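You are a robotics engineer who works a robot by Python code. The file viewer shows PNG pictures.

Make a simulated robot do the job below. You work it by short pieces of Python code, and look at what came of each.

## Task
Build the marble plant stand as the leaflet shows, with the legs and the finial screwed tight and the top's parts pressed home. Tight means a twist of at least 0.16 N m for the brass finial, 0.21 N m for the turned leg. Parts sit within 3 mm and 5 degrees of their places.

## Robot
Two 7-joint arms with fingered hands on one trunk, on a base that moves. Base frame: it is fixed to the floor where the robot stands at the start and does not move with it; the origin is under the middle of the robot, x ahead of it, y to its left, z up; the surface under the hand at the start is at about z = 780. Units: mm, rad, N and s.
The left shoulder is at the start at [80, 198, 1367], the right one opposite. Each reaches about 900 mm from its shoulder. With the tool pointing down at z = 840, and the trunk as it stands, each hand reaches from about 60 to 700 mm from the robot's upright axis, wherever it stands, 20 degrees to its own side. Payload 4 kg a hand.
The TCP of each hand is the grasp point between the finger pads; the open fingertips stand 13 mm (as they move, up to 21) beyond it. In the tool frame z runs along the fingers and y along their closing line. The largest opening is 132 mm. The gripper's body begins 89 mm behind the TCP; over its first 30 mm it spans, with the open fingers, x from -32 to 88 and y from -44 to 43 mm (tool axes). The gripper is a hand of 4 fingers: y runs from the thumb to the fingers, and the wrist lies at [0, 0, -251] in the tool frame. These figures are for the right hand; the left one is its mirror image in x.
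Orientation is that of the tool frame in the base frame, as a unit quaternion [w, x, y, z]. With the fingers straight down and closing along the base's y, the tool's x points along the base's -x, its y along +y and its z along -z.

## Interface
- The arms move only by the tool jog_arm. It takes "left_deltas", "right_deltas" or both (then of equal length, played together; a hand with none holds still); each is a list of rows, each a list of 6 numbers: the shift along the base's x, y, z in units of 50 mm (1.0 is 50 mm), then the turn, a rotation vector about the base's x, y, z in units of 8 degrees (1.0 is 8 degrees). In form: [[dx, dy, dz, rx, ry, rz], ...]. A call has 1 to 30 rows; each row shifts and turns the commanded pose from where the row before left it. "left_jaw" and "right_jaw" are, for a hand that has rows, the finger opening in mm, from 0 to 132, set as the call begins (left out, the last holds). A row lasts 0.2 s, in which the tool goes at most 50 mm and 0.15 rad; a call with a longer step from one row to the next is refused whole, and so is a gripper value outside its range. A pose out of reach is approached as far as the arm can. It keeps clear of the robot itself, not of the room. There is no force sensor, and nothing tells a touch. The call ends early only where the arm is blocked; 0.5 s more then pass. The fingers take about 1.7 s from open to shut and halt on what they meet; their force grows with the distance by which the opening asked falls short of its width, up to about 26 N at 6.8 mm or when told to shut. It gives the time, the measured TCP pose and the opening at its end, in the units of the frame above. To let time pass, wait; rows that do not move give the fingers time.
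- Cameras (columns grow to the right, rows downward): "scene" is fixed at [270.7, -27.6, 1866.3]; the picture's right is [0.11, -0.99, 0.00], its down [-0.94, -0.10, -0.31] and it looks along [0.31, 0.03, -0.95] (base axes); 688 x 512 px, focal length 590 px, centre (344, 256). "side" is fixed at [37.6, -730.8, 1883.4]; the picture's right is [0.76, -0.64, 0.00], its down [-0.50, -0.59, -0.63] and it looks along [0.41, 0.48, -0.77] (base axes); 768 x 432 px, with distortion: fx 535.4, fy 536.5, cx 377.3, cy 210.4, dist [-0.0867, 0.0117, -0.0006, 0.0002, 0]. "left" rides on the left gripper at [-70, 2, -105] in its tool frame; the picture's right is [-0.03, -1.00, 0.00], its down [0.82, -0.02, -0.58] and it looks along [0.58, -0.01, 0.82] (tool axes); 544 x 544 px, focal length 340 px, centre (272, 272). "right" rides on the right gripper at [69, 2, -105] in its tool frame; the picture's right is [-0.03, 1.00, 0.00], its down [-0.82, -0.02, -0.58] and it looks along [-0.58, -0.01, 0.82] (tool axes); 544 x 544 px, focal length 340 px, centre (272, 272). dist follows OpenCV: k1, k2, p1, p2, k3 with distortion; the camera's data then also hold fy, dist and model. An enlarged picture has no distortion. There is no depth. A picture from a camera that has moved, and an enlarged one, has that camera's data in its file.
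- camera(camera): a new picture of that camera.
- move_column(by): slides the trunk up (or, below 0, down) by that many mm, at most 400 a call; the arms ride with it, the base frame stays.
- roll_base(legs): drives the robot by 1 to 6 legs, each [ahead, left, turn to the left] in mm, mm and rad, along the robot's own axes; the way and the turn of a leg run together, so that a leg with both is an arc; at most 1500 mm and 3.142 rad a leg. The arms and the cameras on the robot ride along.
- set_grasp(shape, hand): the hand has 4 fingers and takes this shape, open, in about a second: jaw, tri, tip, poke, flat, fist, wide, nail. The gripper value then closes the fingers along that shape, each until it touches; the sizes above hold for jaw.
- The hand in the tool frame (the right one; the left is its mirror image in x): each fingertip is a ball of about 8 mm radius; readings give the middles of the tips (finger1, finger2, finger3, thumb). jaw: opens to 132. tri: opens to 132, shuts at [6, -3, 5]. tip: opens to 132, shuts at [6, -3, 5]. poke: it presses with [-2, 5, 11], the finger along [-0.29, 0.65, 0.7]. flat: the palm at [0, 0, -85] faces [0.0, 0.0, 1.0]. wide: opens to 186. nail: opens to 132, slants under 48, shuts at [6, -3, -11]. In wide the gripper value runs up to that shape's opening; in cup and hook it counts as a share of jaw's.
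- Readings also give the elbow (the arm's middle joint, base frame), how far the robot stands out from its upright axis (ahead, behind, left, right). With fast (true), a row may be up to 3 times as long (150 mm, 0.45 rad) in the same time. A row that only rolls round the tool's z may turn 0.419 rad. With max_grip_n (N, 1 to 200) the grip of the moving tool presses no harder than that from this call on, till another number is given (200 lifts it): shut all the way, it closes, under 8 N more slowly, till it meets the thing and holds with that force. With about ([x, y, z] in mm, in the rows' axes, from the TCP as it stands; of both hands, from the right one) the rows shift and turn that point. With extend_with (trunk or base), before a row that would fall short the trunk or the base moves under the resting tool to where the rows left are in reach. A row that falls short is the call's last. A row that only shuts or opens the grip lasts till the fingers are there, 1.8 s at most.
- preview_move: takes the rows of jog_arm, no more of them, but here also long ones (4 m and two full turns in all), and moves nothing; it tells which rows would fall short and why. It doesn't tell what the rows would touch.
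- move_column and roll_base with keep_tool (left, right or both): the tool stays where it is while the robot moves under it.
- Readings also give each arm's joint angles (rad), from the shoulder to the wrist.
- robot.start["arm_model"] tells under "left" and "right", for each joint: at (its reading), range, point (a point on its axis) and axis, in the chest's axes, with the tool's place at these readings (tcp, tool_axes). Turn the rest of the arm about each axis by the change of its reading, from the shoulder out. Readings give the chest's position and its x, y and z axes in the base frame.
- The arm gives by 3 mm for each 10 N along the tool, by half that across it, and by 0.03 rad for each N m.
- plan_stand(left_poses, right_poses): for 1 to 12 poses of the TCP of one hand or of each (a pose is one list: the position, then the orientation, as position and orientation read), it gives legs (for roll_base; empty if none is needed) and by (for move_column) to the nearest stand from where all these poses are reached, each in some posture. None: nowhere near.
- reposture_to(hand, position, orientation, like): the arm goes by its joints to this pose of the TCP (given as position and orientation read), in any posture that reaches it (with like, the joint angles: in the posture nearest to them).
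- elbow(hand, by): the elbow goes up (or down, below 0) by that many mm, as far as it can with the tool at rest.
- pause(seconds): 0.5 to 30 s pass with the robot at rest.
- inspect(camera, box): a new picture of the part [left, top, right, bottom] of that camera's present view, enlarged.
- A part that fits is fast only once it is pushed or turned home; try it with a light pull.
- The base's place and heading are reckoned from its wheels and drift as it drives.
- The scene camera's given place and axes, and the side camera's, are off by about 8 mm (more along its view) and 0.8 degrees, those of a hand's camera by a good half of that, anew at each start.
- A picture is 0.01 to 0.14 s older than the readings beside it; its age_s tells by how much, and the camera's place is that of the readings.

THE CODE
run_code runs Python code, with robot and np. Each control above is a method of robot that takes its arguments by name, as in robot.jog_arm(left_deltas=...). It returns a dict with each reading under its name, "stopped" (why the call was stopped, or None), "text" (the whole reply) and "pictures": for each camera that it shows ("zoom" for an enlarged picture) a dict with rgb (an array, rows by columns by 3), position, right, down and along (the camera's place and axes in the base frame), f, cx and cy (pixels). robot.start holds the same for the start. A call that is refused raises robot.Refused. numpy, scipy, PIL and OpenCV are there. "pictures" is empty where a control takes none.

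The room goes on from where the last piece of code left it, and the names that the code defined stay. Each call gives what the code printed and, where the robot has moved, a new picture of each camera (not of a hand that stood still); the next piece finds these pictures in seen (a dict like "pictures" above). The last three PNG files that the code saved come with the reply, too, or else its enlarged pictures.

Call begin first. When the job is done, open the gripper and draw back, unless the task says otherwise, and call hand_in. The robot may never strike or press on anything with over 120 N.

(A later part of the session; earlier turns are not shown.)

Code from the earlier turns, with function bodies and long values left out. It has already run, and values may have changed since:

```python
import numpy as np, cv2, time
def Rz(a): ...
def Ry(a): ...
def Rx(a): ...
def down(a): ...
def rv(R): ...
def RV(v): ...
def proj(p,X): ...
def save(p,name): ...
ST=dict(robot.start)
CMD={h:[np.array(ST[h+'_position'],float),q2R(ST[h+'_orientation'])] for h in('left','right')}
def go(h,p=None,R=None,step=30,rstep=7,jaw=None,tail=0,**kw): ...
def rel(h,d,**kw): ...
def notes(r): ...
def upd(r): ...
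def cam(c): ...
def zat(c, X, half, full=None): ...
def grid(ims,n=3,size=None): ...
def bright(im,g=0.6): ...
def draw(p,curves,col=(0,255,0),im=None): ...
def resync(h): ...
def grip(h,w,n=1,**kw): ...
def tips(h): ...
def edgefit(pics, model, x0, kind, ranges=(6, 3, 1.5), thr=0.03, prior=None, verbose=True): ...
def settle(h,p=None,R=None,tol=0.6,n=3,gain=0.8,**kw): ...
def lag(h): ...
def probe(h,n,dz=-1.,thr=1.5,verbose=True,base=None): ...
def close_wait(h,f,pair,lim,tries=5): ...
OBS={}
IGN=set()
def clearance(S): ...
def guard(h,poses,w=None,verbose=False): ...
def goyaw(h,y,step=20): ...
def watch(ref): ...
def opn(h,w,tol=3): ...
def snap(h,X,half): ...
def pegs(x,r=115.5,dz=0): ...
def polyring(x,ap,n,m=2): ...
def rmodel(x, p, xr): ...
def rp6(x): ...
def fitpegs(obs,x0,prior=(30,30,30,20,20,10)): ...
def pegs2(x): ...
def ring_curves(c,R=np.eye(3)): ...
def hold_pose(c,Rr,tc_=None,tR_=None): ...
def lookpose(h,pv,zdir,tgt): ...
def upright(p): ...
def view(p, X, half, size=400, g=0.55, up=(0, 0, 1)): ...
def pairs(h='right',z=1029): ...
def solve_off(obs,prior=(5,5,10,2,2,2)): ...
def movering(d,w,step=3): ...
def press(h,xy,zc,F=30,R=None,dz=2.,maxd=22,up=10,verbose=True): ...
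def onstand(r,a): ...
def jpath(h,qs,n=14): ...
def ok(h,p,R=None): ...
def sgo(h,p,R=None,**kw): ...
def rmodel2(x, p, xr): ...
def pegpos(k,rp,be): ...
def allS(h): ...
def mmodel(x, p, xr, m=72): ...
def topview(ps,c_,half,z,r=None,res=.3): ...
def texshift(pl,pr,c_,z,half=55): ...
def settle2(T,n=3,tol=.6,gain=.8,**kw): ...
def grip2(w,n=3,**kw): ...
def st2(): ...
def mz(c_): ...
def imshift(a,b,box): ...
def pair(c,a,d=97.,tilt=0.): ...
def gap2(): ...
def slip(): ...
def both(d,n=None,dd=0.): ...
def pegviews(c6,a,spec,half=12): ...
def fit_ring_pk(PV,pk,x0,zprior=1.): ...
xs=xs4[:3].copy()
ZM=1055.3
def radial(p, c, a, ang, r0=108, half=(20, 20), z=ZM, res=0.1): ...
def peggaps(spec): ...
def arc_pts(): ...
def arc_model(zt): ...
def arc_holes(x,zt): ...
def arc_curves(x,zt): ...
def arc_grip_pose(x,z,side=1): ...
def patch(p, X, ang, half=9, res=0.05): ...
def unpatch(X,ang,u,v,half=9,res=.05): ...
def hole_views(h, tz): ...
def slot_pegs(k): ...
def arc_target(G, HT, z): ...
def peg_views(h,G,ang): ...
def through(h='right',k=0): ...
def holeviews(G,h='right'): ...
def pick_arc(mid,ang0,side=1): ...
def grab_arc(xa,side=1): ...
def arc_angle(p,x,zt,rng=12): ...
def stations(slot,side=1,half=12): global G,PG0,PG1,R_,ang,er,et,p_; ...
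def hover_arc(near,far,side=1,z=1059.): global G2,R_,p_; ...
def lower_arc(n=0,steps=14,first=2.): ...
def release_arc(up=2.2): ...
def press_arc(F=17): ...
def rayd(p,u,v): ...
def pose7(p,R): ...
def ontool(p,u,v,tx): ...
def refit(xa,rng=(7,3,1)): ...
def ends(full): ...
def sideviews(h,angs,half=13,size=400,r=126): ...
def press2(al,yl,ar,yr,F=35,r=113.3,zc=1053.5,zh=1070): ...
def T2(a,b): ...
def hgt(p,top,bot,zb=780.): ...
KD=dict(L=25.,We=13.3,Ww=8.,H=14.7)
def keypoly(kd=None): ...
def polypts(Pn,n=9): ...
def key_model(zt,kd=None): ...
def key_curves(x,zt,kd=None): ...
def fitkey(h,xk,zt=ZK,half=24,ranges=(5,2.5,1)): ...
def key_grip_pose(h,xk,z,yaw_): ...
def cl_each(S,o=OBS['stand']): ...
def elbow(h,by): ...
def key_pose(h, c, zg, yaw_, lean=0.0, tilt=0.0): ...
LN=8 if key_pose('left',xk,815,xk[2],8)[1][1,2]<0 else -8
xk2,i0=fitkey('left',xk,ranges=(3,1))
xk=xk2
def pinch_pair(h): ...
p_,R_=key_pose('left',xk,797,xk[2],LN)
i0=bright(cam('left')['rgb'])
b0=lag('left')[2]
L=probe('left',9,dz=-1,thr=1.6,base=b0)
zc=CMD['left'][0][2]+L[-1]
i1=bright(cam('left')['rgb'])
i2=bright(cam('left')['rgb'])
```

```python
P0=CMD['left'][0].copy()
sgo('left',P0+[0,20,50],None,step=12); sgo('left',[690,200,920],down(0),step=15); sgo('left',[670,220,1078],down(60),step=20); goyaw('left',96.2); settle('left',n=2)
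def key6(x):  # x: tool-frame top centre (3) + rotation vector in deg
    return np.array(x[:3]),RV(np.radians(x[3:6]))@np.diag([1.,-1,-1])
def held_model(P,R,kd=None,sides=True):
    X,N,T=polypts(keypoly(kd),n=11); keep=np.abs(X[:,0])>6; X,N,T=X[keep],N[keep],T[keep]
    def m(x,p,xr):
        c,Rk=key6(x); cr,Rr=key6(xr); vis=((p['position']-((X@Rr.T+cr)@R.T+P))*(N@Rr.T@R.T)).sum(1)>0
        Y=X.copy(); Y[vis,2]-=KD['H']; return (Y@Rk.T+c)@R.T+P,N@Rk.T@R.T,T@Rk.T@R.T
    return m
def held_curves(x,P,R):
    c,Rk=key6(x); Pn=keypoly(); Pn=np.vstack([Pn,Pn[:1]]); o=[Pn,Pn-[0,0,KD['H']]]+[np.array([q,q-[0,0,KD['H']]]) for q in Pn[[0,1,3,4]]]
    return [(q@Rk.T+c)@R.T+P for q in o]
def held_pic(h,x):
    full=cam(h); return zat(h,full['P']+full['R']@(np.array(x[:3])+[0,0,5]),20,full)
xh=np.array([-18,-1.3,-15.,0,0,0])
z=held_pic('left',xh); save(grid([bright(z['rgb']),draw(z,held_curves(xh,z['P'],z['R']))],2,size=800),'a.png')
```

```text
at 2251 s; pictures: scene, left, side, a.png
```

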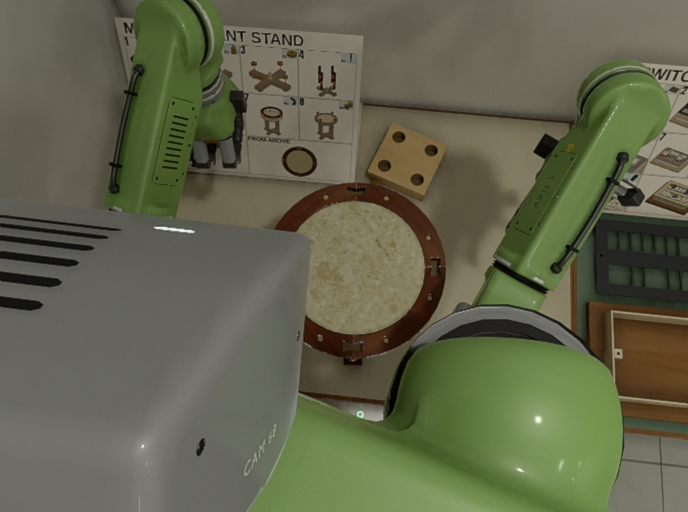

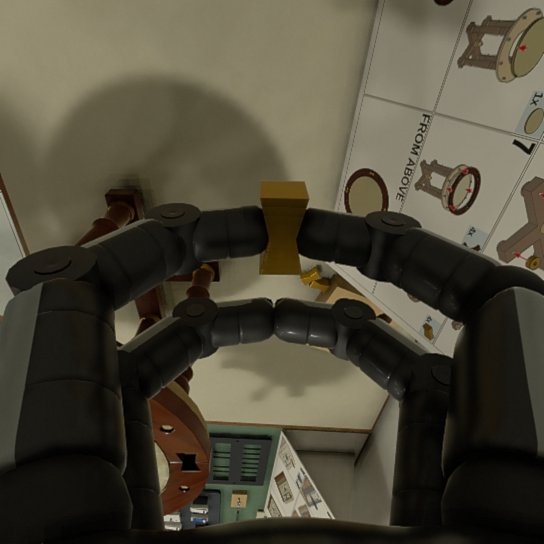

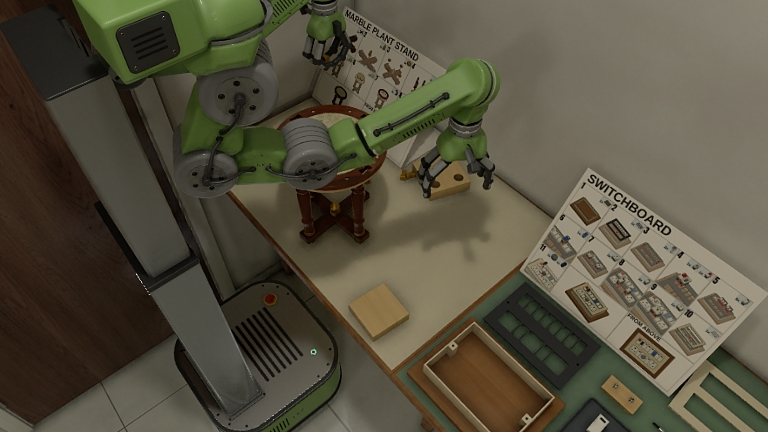

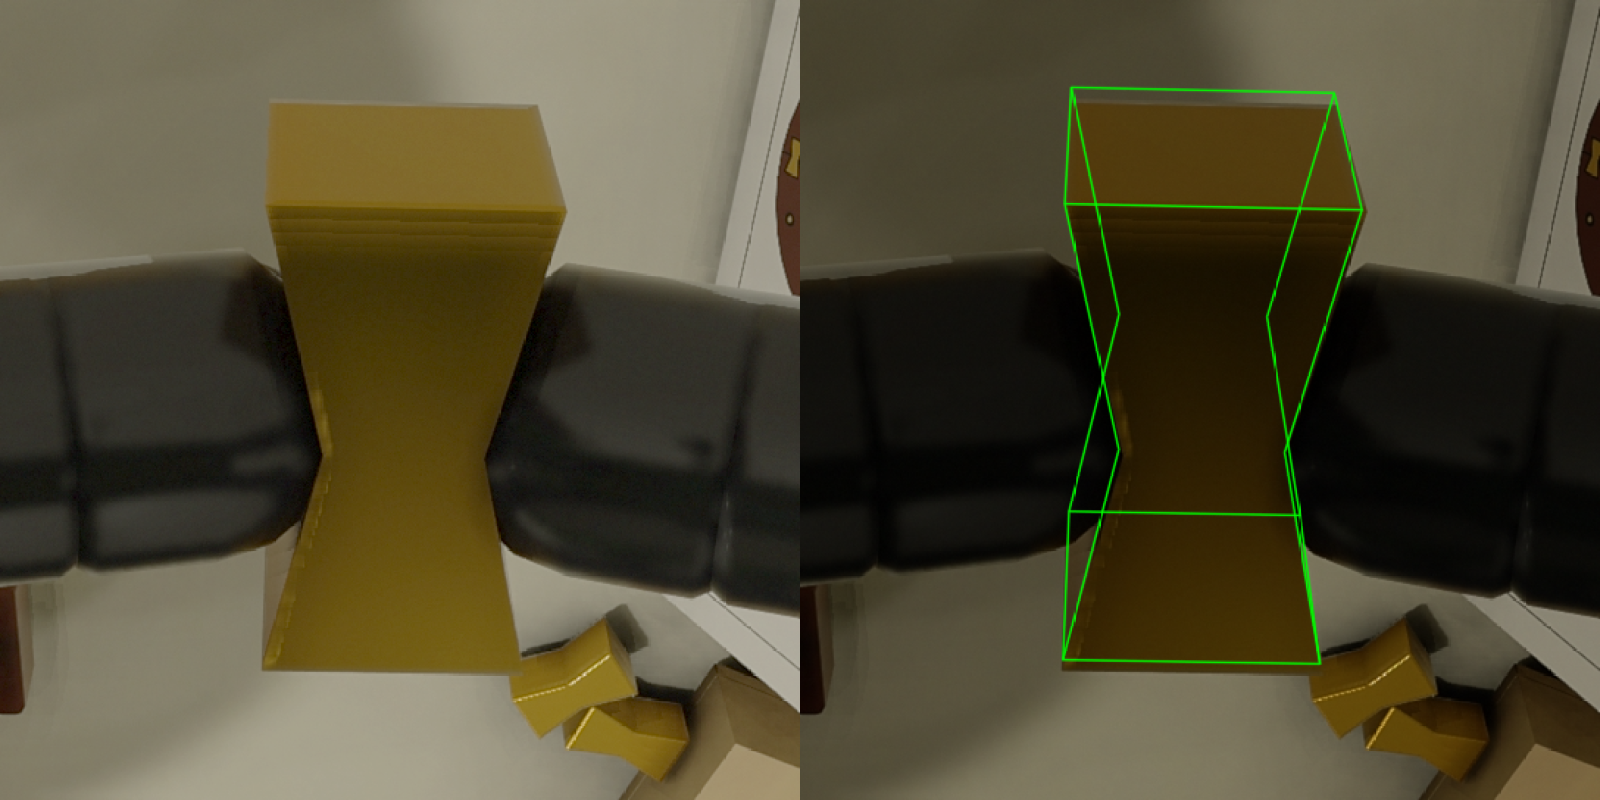

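```python
from scipy.optimize import least_squares
def pnp_key(z,uv,x0,scale=800/544,h='left'):
    # uv: bottom near L,R ; top near L,R ; waist L,R ; top far L,R  (as seen in the picture; None to skip)
    l,e,w=KD['L']/2,KD['We']/2,KD['Ww']/2
    Mp=np.array([[-l,e,KD['H']],[-l,-e,KD['H']],[-l,e,0],[-l,-e,0],[0,w,0],[0,-w,0],[l,e,0],[l,-e,0]])
    if h=='right': Mp=Mp*[-1,-1,1]
    k=[i for i,q in enumerate(uv) if q is not None]; U=np.array([uv[i] for i in k],float)/scale
    def res(x):
        W=(Mp[k]@RV(np.radians(x[3:6])).T+x[:3])@z['R'].T+z['P']; return np.r_[(proj(z,W)-U).ravel(),(x[3:6])/6,(x[2]-x0[2])/1.]
    s=least_squares(res,x0); print('held',s.x.round(2),'res px',np.abs(s.fun[:-4]).max().round(1)); return s.x
xh=pnp_key(z,[(270,99),(539,105),(265,205),(568,211),(322,455),(485,460),(262,669),(521,674)],xh)
def key_bottom(xh): Rk=RV(np.radians(xh[3:6])); return xh[:3]+Rk@[0,0,15.9],Rk
print(key_bottom(xh)[0],tips('left'))
def slot_pose(h,S,ang_,xh,zb,flip=False):
    # tool pose that puts the held key upright, bottom centre at (S, zb), long axis at ang_
    cb,Rk=key_bottom(xh); R=down(ang_)@Rk.T; return np.r_[S[:2],zb]-R@cb,R
def slotxy(k): return np.r_[xs[:2],ZM]+Rz(xs[2]+90*k)@[113.3,0,0]
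S0=slotxy(0); ya=xs[2]+90
IGN.update(OBS)
try:
    p_,R_=slot_pose('left',S0,ya,xh,ZM+22); sgo('left',p_+[0,0,3],R_,step=20); settle('left',p_-(Rz(ya)@[12,0,0]),R_,n=2)
finally: IGN.clear()
zs=zat('left',S0,30); save(patch(zs,S0,ya,half=20),'a.png'); print(cl_each(allS('left')[20:]).min())
```

```text
held [-18.02  -1.35 -15.61  -0.09   1.86   0.32] res px 2.2
[-17.51  -1.33   0.28] [[-17.8   9.   -9.9]
 [ 17.9   6.3 -12.4]
 [ 18.5  -5.7 -13. ]
 [-17.9 -11.9 -10.1]]
108.77816062044553
at 2257 s; pictures: scene, left, side, a.png
```

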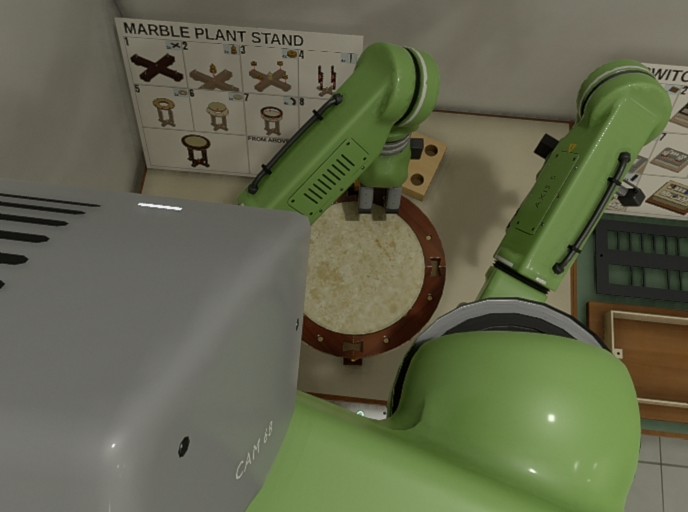

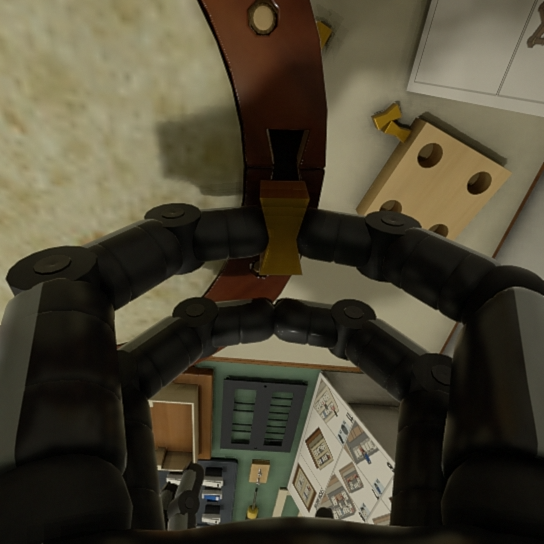

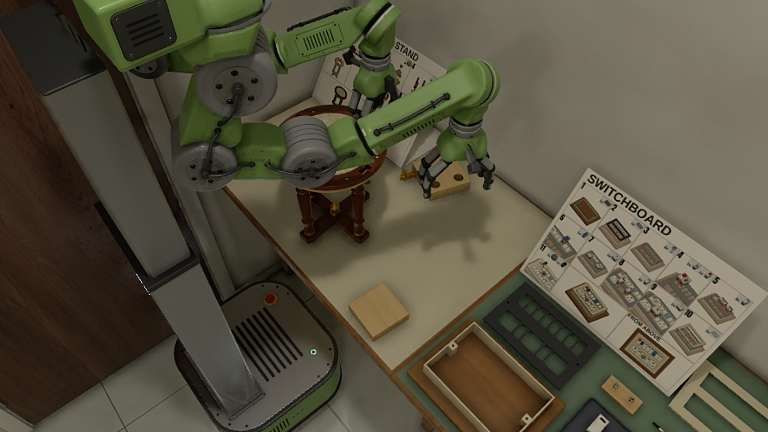

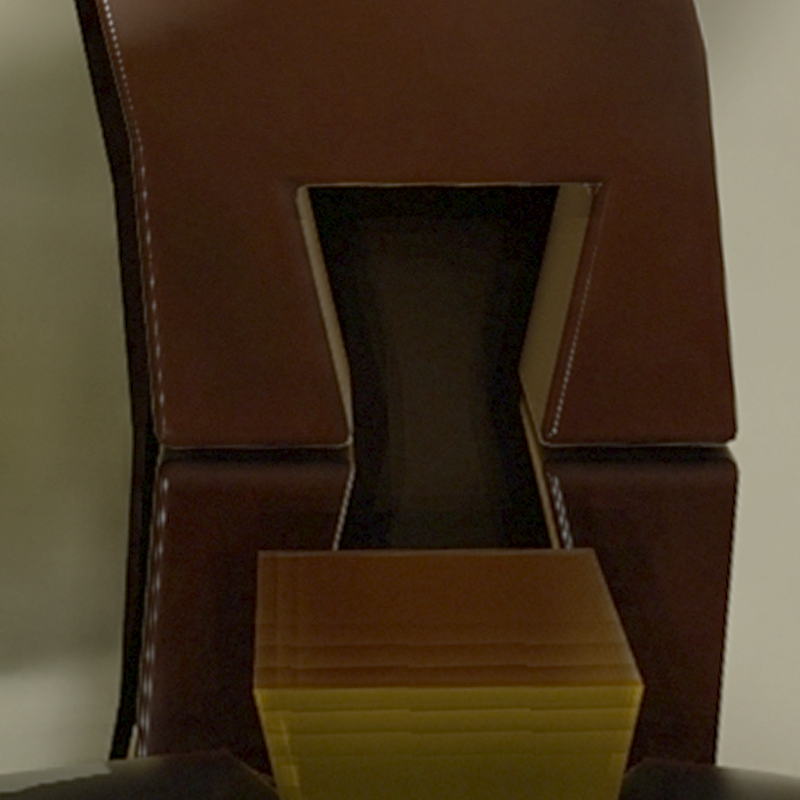

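```python
S1=unpatch(S0,ya,448,450,half=20)
def slot_view(h,S,ya,half=20,res=.05):
    zs=zat(h,S+[0,0,3],half*1.4); return patch(zs,S,ya,half=half,res=res),zs
def hover_key(h,S,ya,xh,zb):
    p_,R_=slot_pose(h,S,ya,xh,zb)
    IGN.update(OBS)
    try: go(h,p_+[0,0,5],R_,step=8); settle(h,p_,R_,step=3,tol=.4)
    finally: IGN.clear()
    im,zs=slot_view(h,S,ya); cb,Rk=key_bottom(xh)
    Pn=keypoly(); Pn=np.vstack([Pn,Pn[:1]]); W=(Pn@Rk.T+cb)@zs['R'].T+zs['P']; print('key bottom',zs['P']+zs['R']@cb,'slot',S)
    q=(W-S)@Rz(ya); uv=np.c_[400-q[:,1]*20,400-q[:,0]*20]; cv2.polylines(im,[np.round(uv*16).astype(np.int32)],False,(0,255,0),1,cv2.LINE_AA,4)
    return im
save(hover_key('left',S1,ya+.2,xh,ZM+2.),'a.png')
```

```text
key bottom [ 632.99   18.66 1057.21] slot [ 632.59   18.21 1055.3 ]
at 2260 s; pictures: scene, left, side, a.png
```

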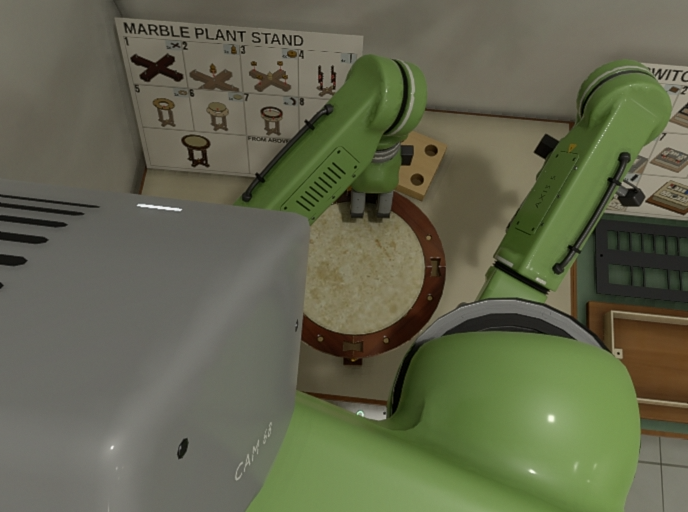

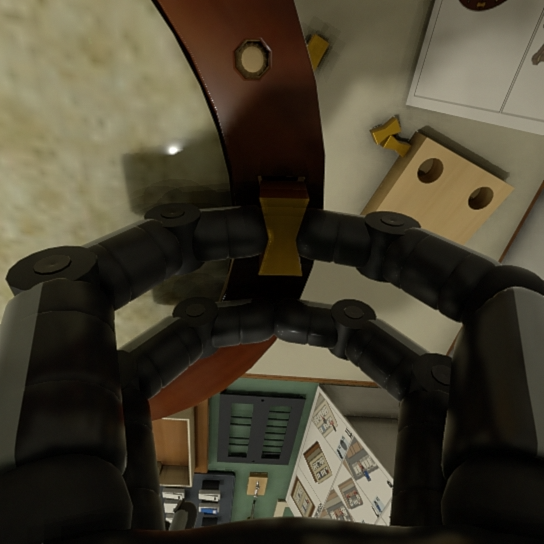

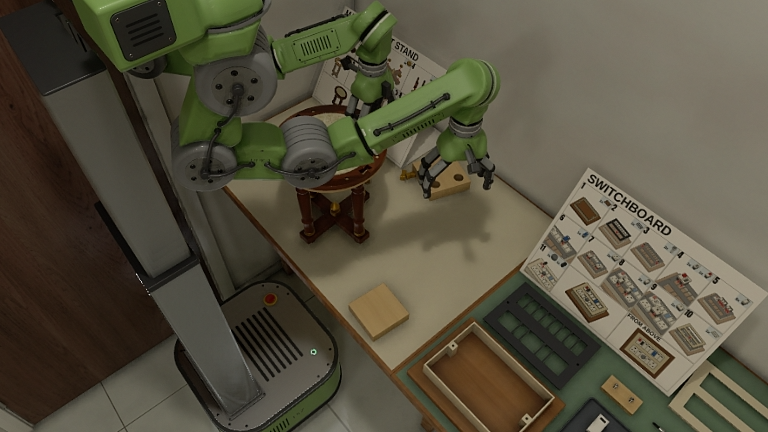

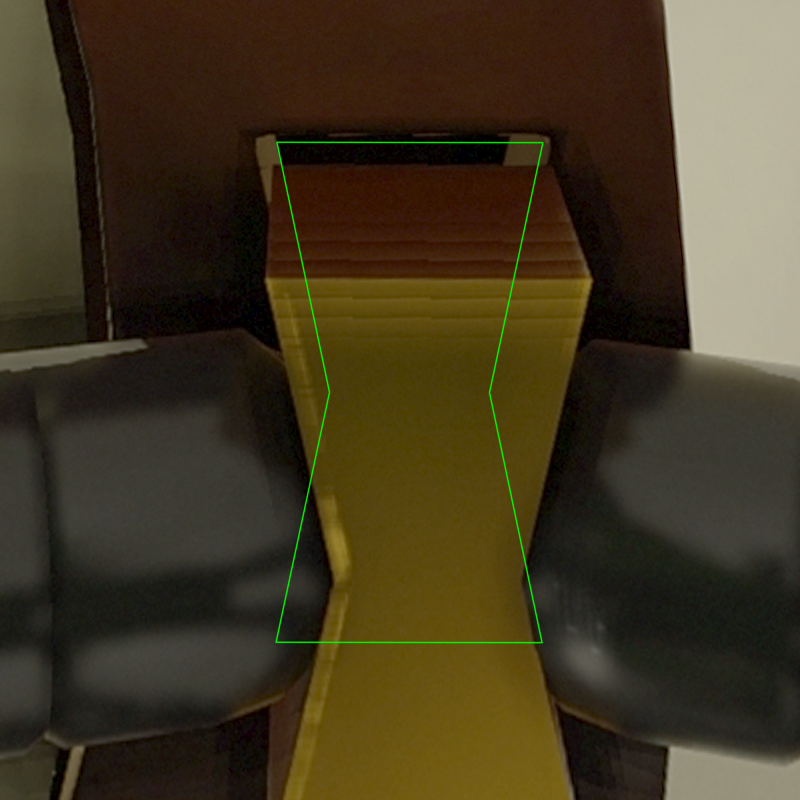

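```python
def lower_key(h,S,ya,n=10,thr=1.8):
    L=[]; ims=[]; b=lag(h)[2]
    for i in range(n):
        rel(h,[0,0,-1]); l=lag(h); cb=key_bottom(xh)[0]; P,R=CMD[h]; L.append(((P+R@cb)[2]+l[2]-ZM,l[2])); ims.append(slot_view(h,S,ya,res=.1)[0])
        if i>0 and l[2]-b>thr and L[-2][1]-b>.4*thr: break
    print(np.round(np.array(L).T,1),l); sel=np.unique(np.linspace(0,len(ims)-1,4).round().astype(int)); return grid([ims[i] for i in sel],4)
rel('left',Rz(ya)@[-.35,.35,0]); save(lower_key('left',S1,ya),'a.png')
```

```text
[[ 0.9  0.4 -0.6 -1.1 -1.2 -1.8]
 [-0.1  0.4  0.4  0.9  1.8  2.2]] [ 0.4   0.93  2.24  0.07 -0.19 -0.08]
at 2263 s; pictures: scene, left, side, a.png
```

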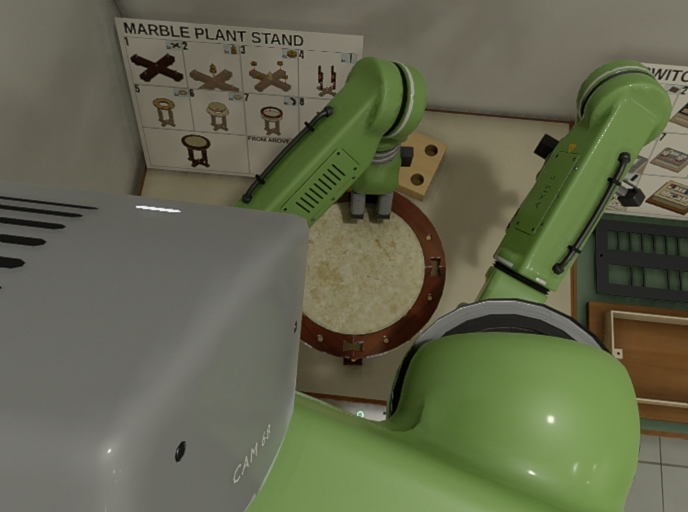

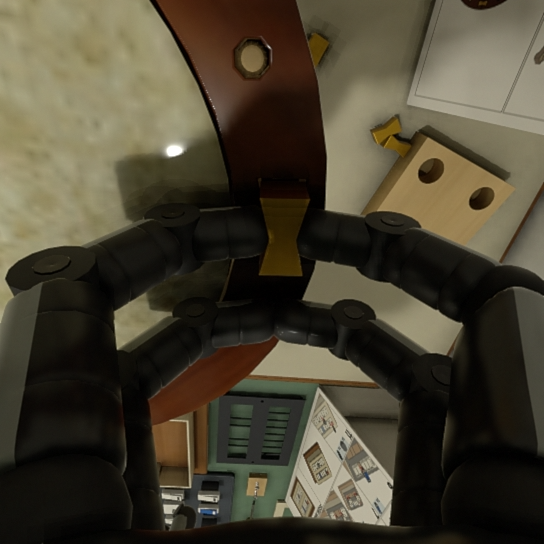

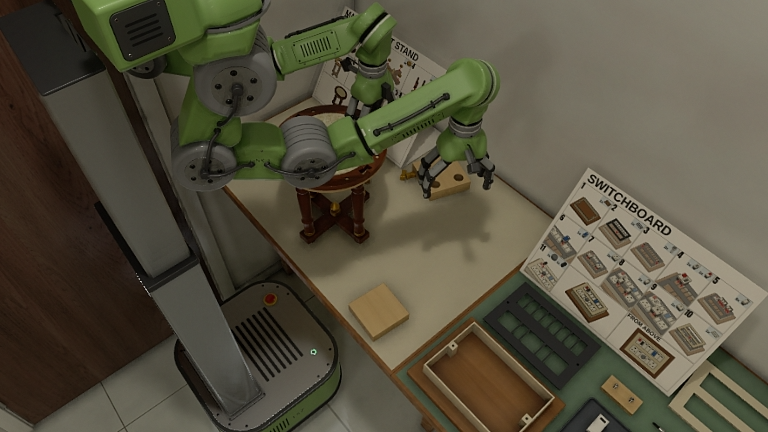

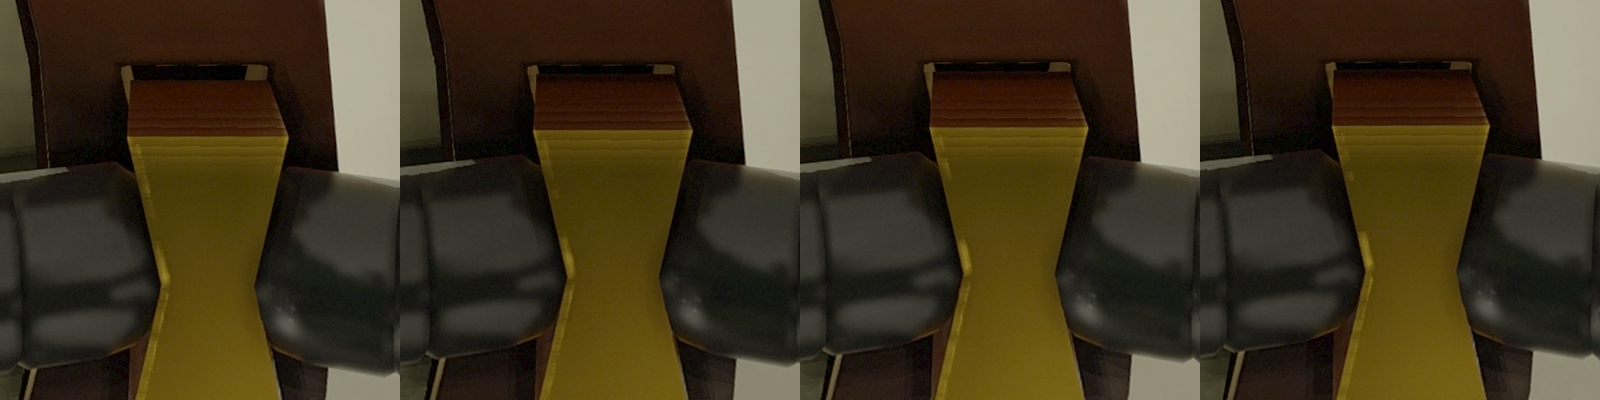

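```python
rel('left',[0,0,1.6]); print(lag('left')); i0=slot_view('left',S1,ya,res=.1)[0]
grip('left',16,n=3,max_grip_n=200); print(tips('left')[:,1]); i1=slot_view('left',S1,ya,res=.1)[0]
opn('left',26); i2=slot_view('left',S1,ya,res=.1)[0]
save(grid([i0,i1,i2],3),'a.png')
```

```text
[ 0.94  0.61  1.3   0.1  -0.13 -0.15]
[ 6.7  8.  -8.3 -8.9]
open 27.3 [ 20.6  21.7 -20.5 -20.9] 0
at 2266 s; pictures: scene, left, side, a.png
```

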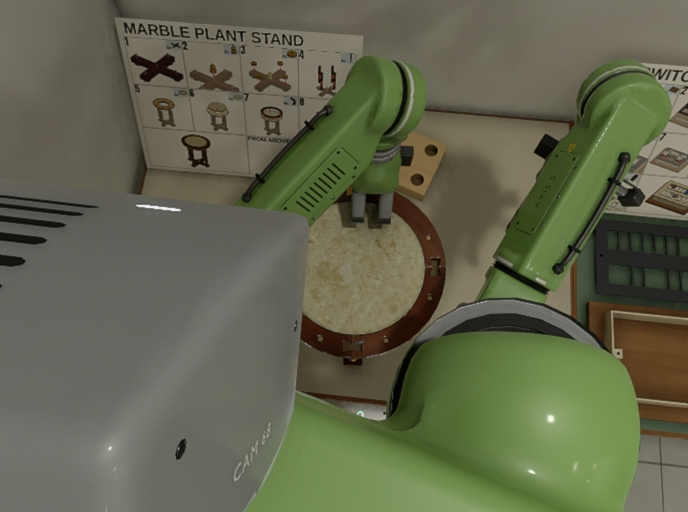

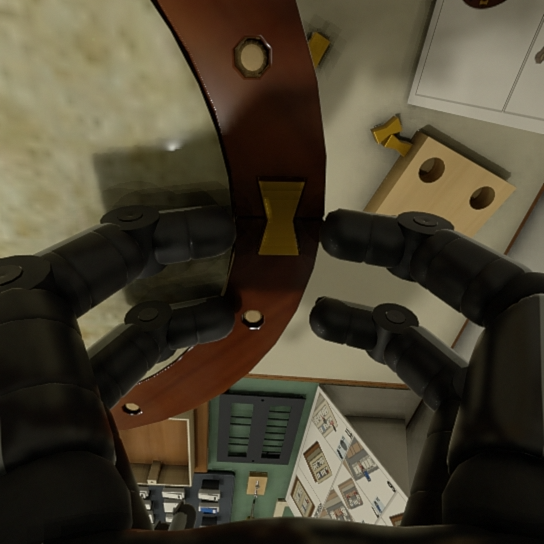

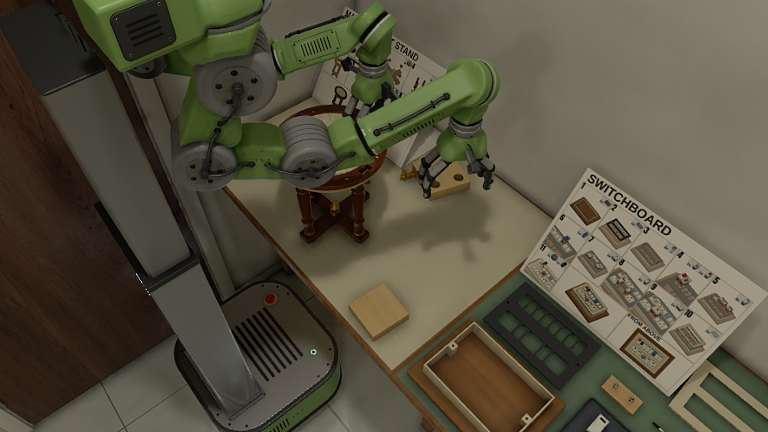

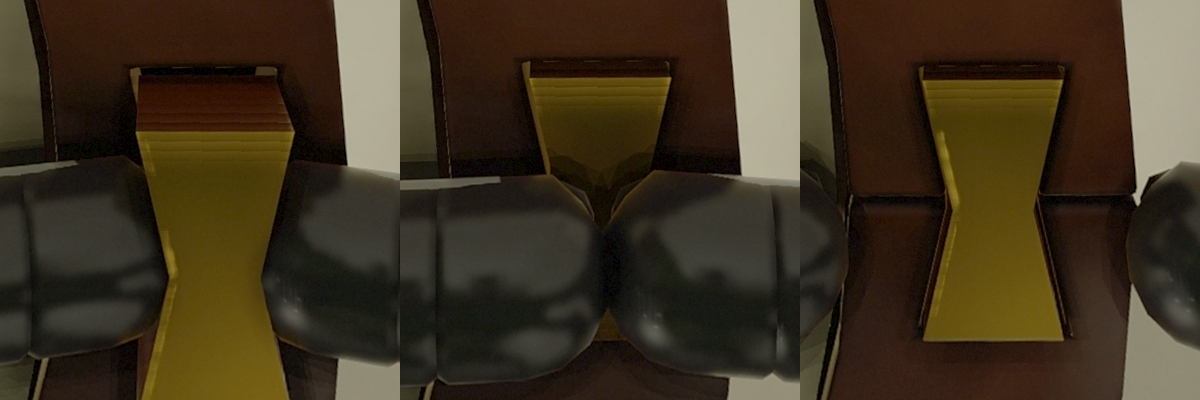

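```python
def keyheight(h,S,ya):
    z=zat(h,S,24); x=edgefit([z],key_model_top(ZM+3),np.r_[S[:2],ya,0],'yel',ranges=(2,1),prior=[2,2,3,3]); return x,z
def press_key(h,S,yaw_,F=38,campair=True):
    R=down(yaw_); s_=(1 if h=='right' else -1)*(1 if campair else -1); xy=(np.array(S)-R@[18*s_,0,0])[:2]
    IGN.update(OBS)
    try:
        go(h,np.r_[CMD[h][0][:2],1072],None,step=6); sgo(h,np.r_[xy,1072],None); goyaw(h,yaw_); settle(h,np.r_[xy,1072],R,n=1)
    finally: IGN.clear()
    i0=view(zat(h,S,26),S,19,size=400)['rgb']
    grip(h,0,n=4,max_grip_n=200)
    L=press(h,xy,1057.,F=F,R=R,dz=1.5,up=15); opn(h,30); IGN.update(OBS); settle(h,np.r_[xy,1072],R,n=1); IGN.clear()
    i1=view(zat(h,S,26),S,19,size=400)['rgb']; return grid([i0,i1],2)
save(press_key('left',S1,xs[2]),'a.png')
```

```text
z [1059.6 1057.7 1057.1 1055.5 1054.4 1054.8 1054.6 1055.  1055.4 1054.6 1053.4 1053.7 1053.7 1054. ] 
lag [-0.9 -1.3 -0.4 -0.5 -0.1  1.8  3.1  5.   6.9  7.6  7.9  9.7 11.2 13. ] end [ 0.6  -1.09 12.98 -0.46 -0.79  0.25] tips [  4.6 -13.1   4.2 -10.7  -4.2 -11.3  -6.4 -13.8]
open 27.1 [ 23.6  23.5 -22.3 -22.7] 0
at 2285 s; pictures: scene, left, side, a.png
```

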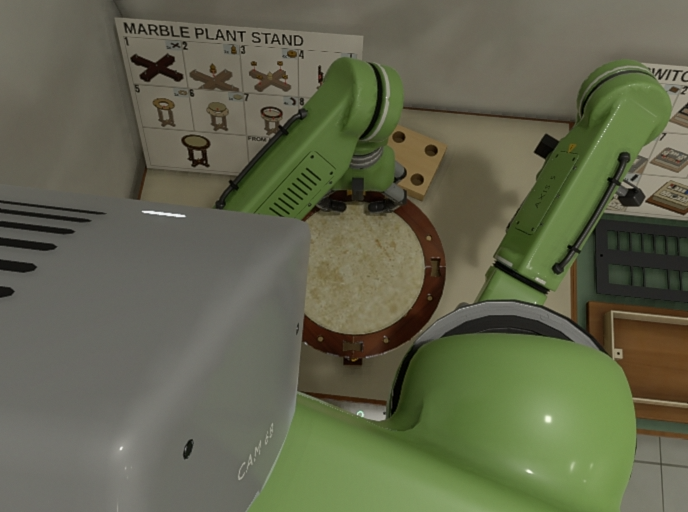

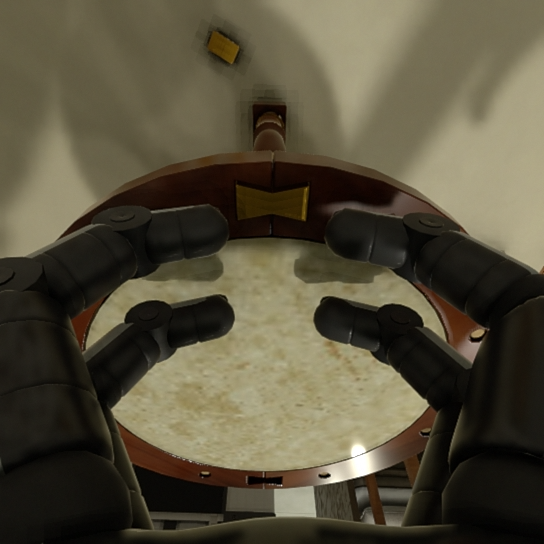

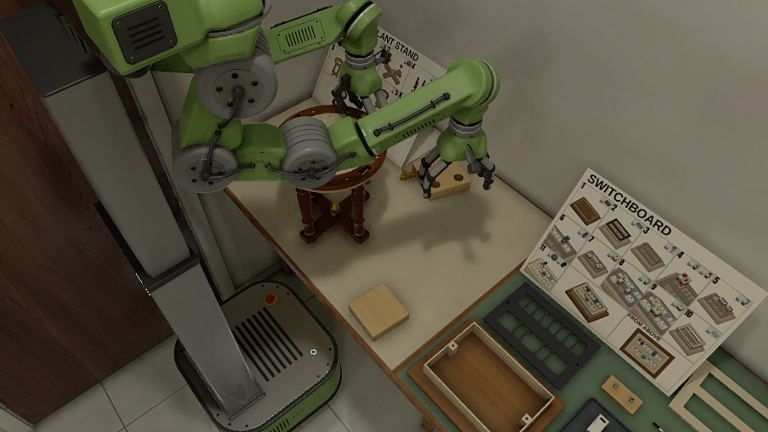

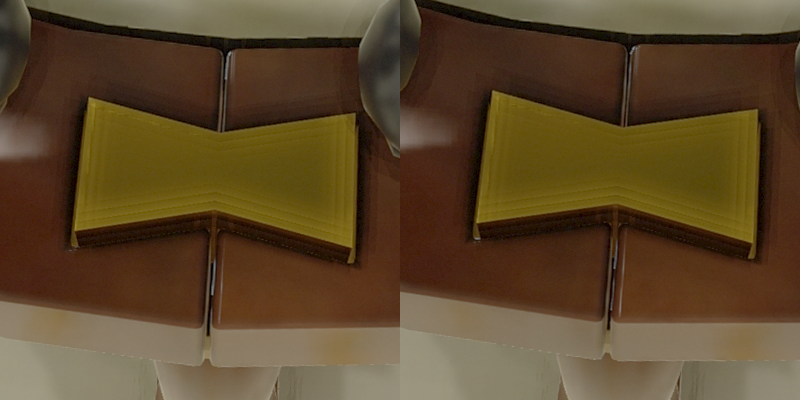

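```python
def pull_test(h,S,w=36,f=4,up=4):
    opn(h,w); xy=CMD[h][0][:2].copy(); IGN.update(OBS)
    try:
        settle(h,np.r_[xy,1057.5],None,step=5,n=1); b=lag(h)[2]; L=probe(h,8,dz=-1,thr=1.3,base=b); zc=CMD[h][0][2]+L[-1]; print('contact',zc)
        settle(h,np.r_[xy,zc+.3],None,step=2,n=1); ims=[view(zat(h,S,26),S,19,size=400)['rgb']]
        close_wait(h,f,(0,3),60,tries=2); ims.append(view(zat(h,S,26),S,19,size=400)['rgb'])
        for i in range(2):
            rel(h,[0,0,up/2]); print(lag(h),tips(h)[[0,3]].ravel()); ims.append(view(zat(h,S,26),S,19,size=400)['rgb'])
    finally: IGN.clear()
    return grid(ims,4)
save(pull_test('left',S1),'a.png')
```

```text
open 33.3 [ 26.9  25.9 -26.1 -25.3] 0
probe cmd z 1052.5 [-1.  -0.9  0.1  1.   1.5]
contact 1053.9898422562726
gap 34.7 9.7 [18.9, 7.1, -5.8, -15.8]
gap 34.7 9.7 [18.9, 7.1, -5.8, -15.8]
[-0.86  0.28 -0.87  0.05  0.18  0.14] [-18.8  19.2  -9.7 -18.1 -15.8 -10.7]
[-0.88 -0.02 -2.51  0.06  0.42  0.18] [-18.8  19.2  -9.7 -18.5 -16.5 -10.2]
at 2296 s; pictures: scene, left, side, a.png
```

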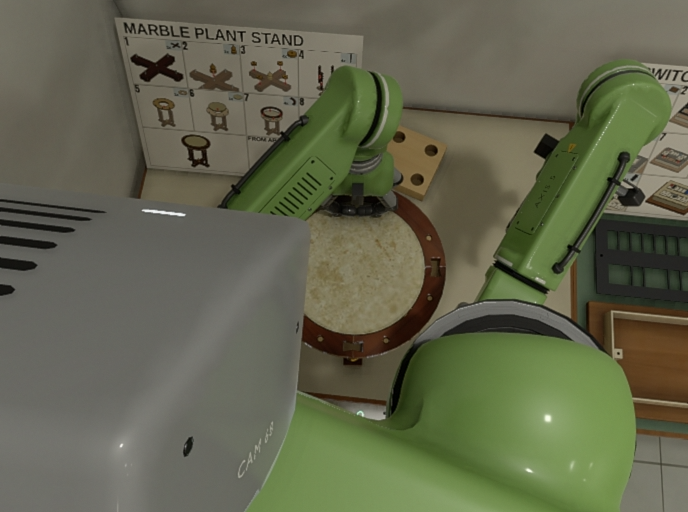

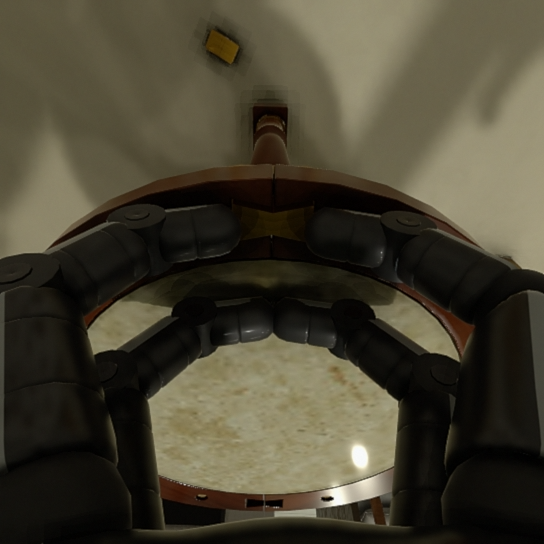

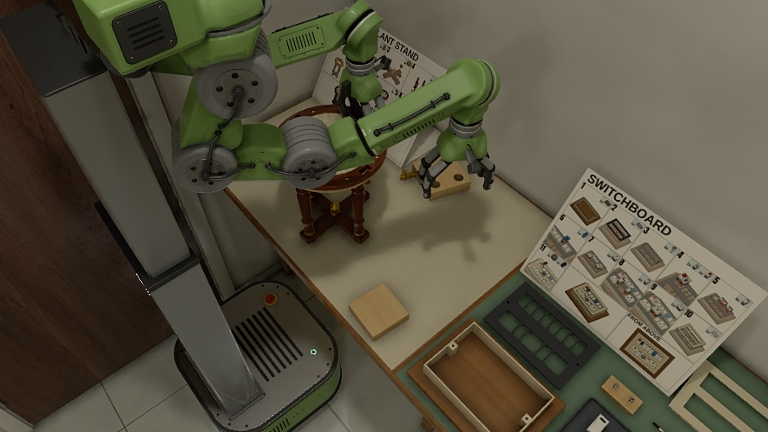

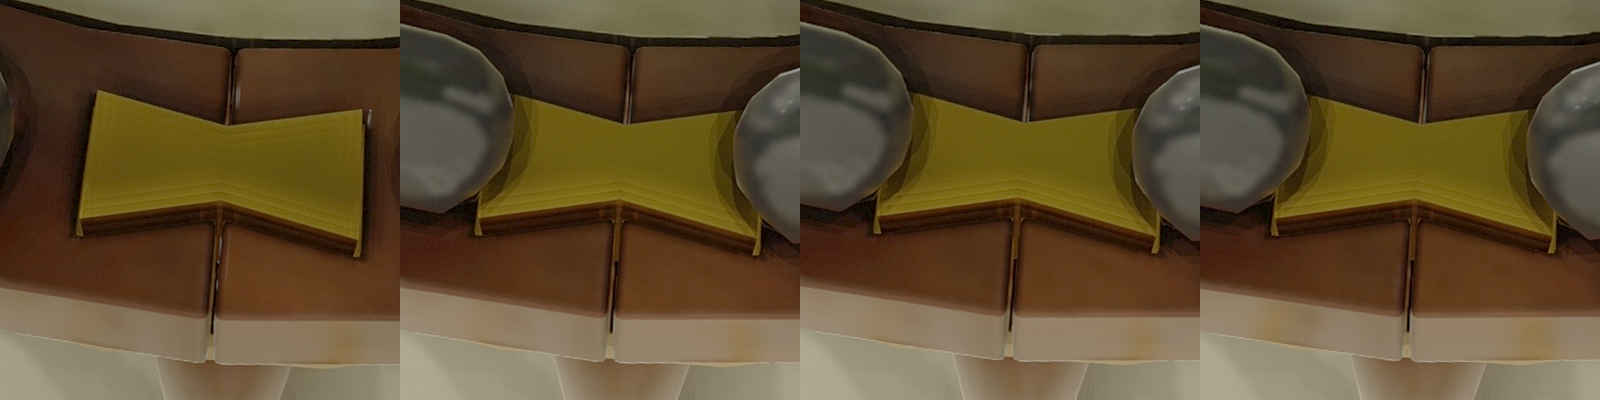

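```python
IGN.update(OBS); rel('left',[0,0,-3]); opn('left',40); IGN.clear()
im=press_key('left',S1,xs[2],F=30)
IGN.update(OBS); sgo('left',[650,200,1078],None); IGN.clear()
K1=np.array([665.,68,786.7])
sgo('left',[680,215,960],down(69.5),step=20); settle('left',n=1)
z=zat('left',K1,40); v=view(z,K1,30,size=600); save(grid([v['rgb'],patch(z,np.r_[K1[:2],793.3],69.5,half=30,res=.1)],2),'a.png')
```

```text
open 46.7 [ 37.   27.3 -27.9 -32. ] 0
z [1060.2 1059.  1056.4 1055.3 1054.9 1055.1 1054.8 1054.9 1054.4 1053.7 1054.3 1054.2] 
lag [-0.3  0.  -1.1 -0.7  0.4  2.1  3.3  4.9  5.9  6.7  8.8 10.2] end [ 1.09  1.52 10.22 -0.15 -0.86  0.18] tips [  4.4 -12.4   5.2 -11.2  -5.7 -10.8  -5.8 -11.8]
open 30.2 [ 23.1  22.9 -22.8 -23. ] 0
at 2320 s; pictures: scene, left, side, a.png
```

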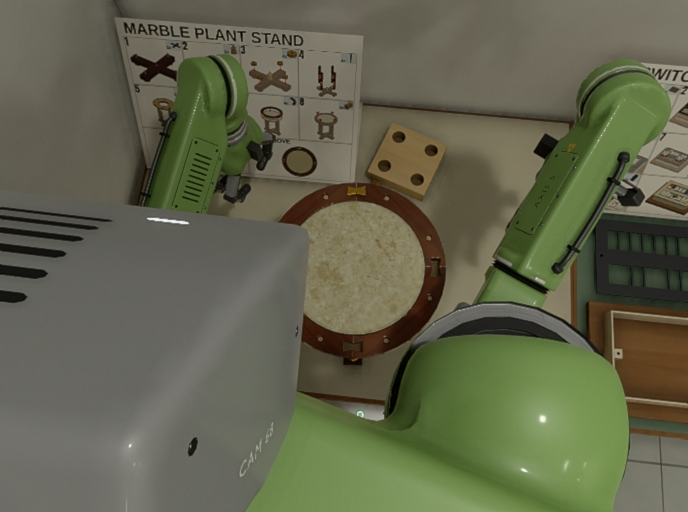

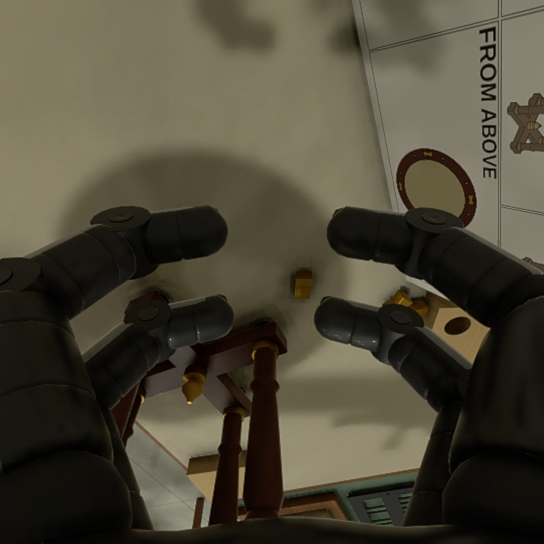

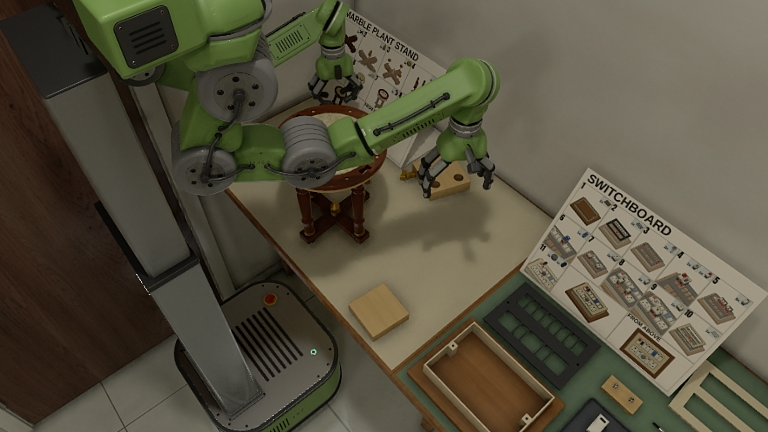

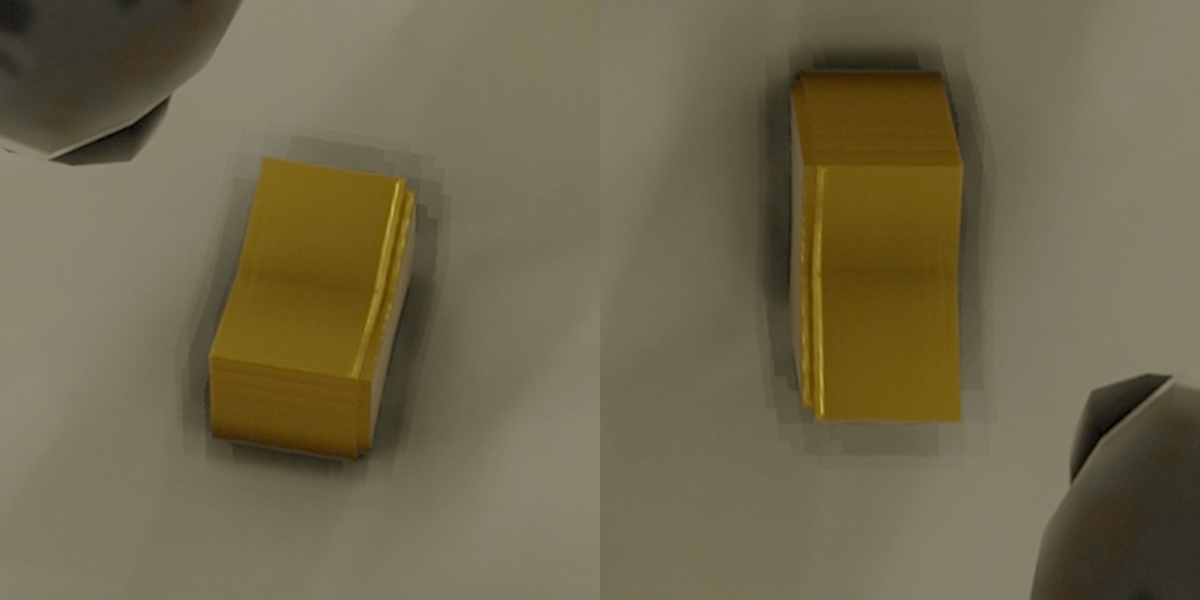

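```python
K1=unpatch(np.r_[K1[:2],793.3],69.5,282.5,293,half=30,res=.1); print(K1)
def tilt_to(az,t): return RV(np.radians(t)*np.array([-np.sin(np.radians(az)),np.cos(np.radians(az)),0]))   # leans the wrist toward azimuth az
def pinch_pose(X,yaw_,az,t,px): R=tilt_to(az,t)@down(yaw_); return np.array(X)-R@[px,0,-11],R
print(pinch_pose(K1,69.3,69.3,30,-18)[1][:,2])
Xm=np.array([565,30,ZM+9.5]); PHI=82
here=CMD['left']
def rows_for(h,poses):
    P,R=CMD[h]; o=[]
    for p2,R2 in poses:
        o.append([float(v) for v in np.r_[(p2-P)/50,np.degrees(rv(R2@R.T))/8]]); P,R=p2,R2
    return o
seq=[(np.array([660,215,1080.]),down(69)),(np.array([600,100,1080.]),down(160))]+[pinch_pose(Xm+[0,0,6],PHI+180,PHI,t,18) for t in (0,20,40,60,80,88)]
print(robot.preview_move(left_deltas=rows_for('left',seq))['text'][:600])
seq=[pinch_pose(K1+[0,0,50],69.3,69.3,30,-18),pinch_pose(K1-[0,0,4],69.3,69.3,30,-18),pinch_pose([680,210,900],69.3,69.3,30,-18),pinch_pose([670,210,1090],PHI-90,PHI-90,30,-18),pinch_pose(Xm+[0,0,20],PHI-90,PHI-90,30,-18),pinch_pose(Xm,PHI-90,PHI-90,30,-18)]
print(robot.preview_move(left_deltas=rows_for('left',seq))['text'][:600])
print(guard('left',seq[:2]))
```

```text
[663.61  69.27 793.3 ]
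[-0.18 -0.47 -0.87]
left hand would fall short: row 6, 7, 8 (row 6: joint 5 at its end (1 is at the shoulder); short by 6.0 mm and 0.314 rad; another posture of the arm reaches the last pose; with extend_with the robot looks for a place from which the rows are in reach)
left fingertips at the last pose, as now bent (base frame): [[588.0, 25.0, 1108.0], [588.0, 26.0, 1072.0], [542.0, 33.0, 1072.0], [542.0, 31.0, 1109.0]]
left hand would fall short: row 1, 2, 3, 4, 5, 6 (row 1: joint 5 at its end (1 is at the shoulder); short by 37.0 mm and 0.087 rad; no clear posture reaches the last pose from here; it does with the base 71.0 mm ahead and 71.0 to the left; it does with the tool turned by [-0.454, 0.07, 0.262] rad about the base axes; with extend_with the robot looks for a place from which the rows are in reach)
left fingertips at the last pose, as now bent (base frame): [[568.0, 52.0, 1066.0], [537.0, 57.0, 1084.0], [531.0, 11.0, 1084.0], [563.0, 7.0, 1065.0]]
(-4.4, 'legs', 13, array([656.,  50., 843.]))
at 2320 s; pictures: scene, side
```

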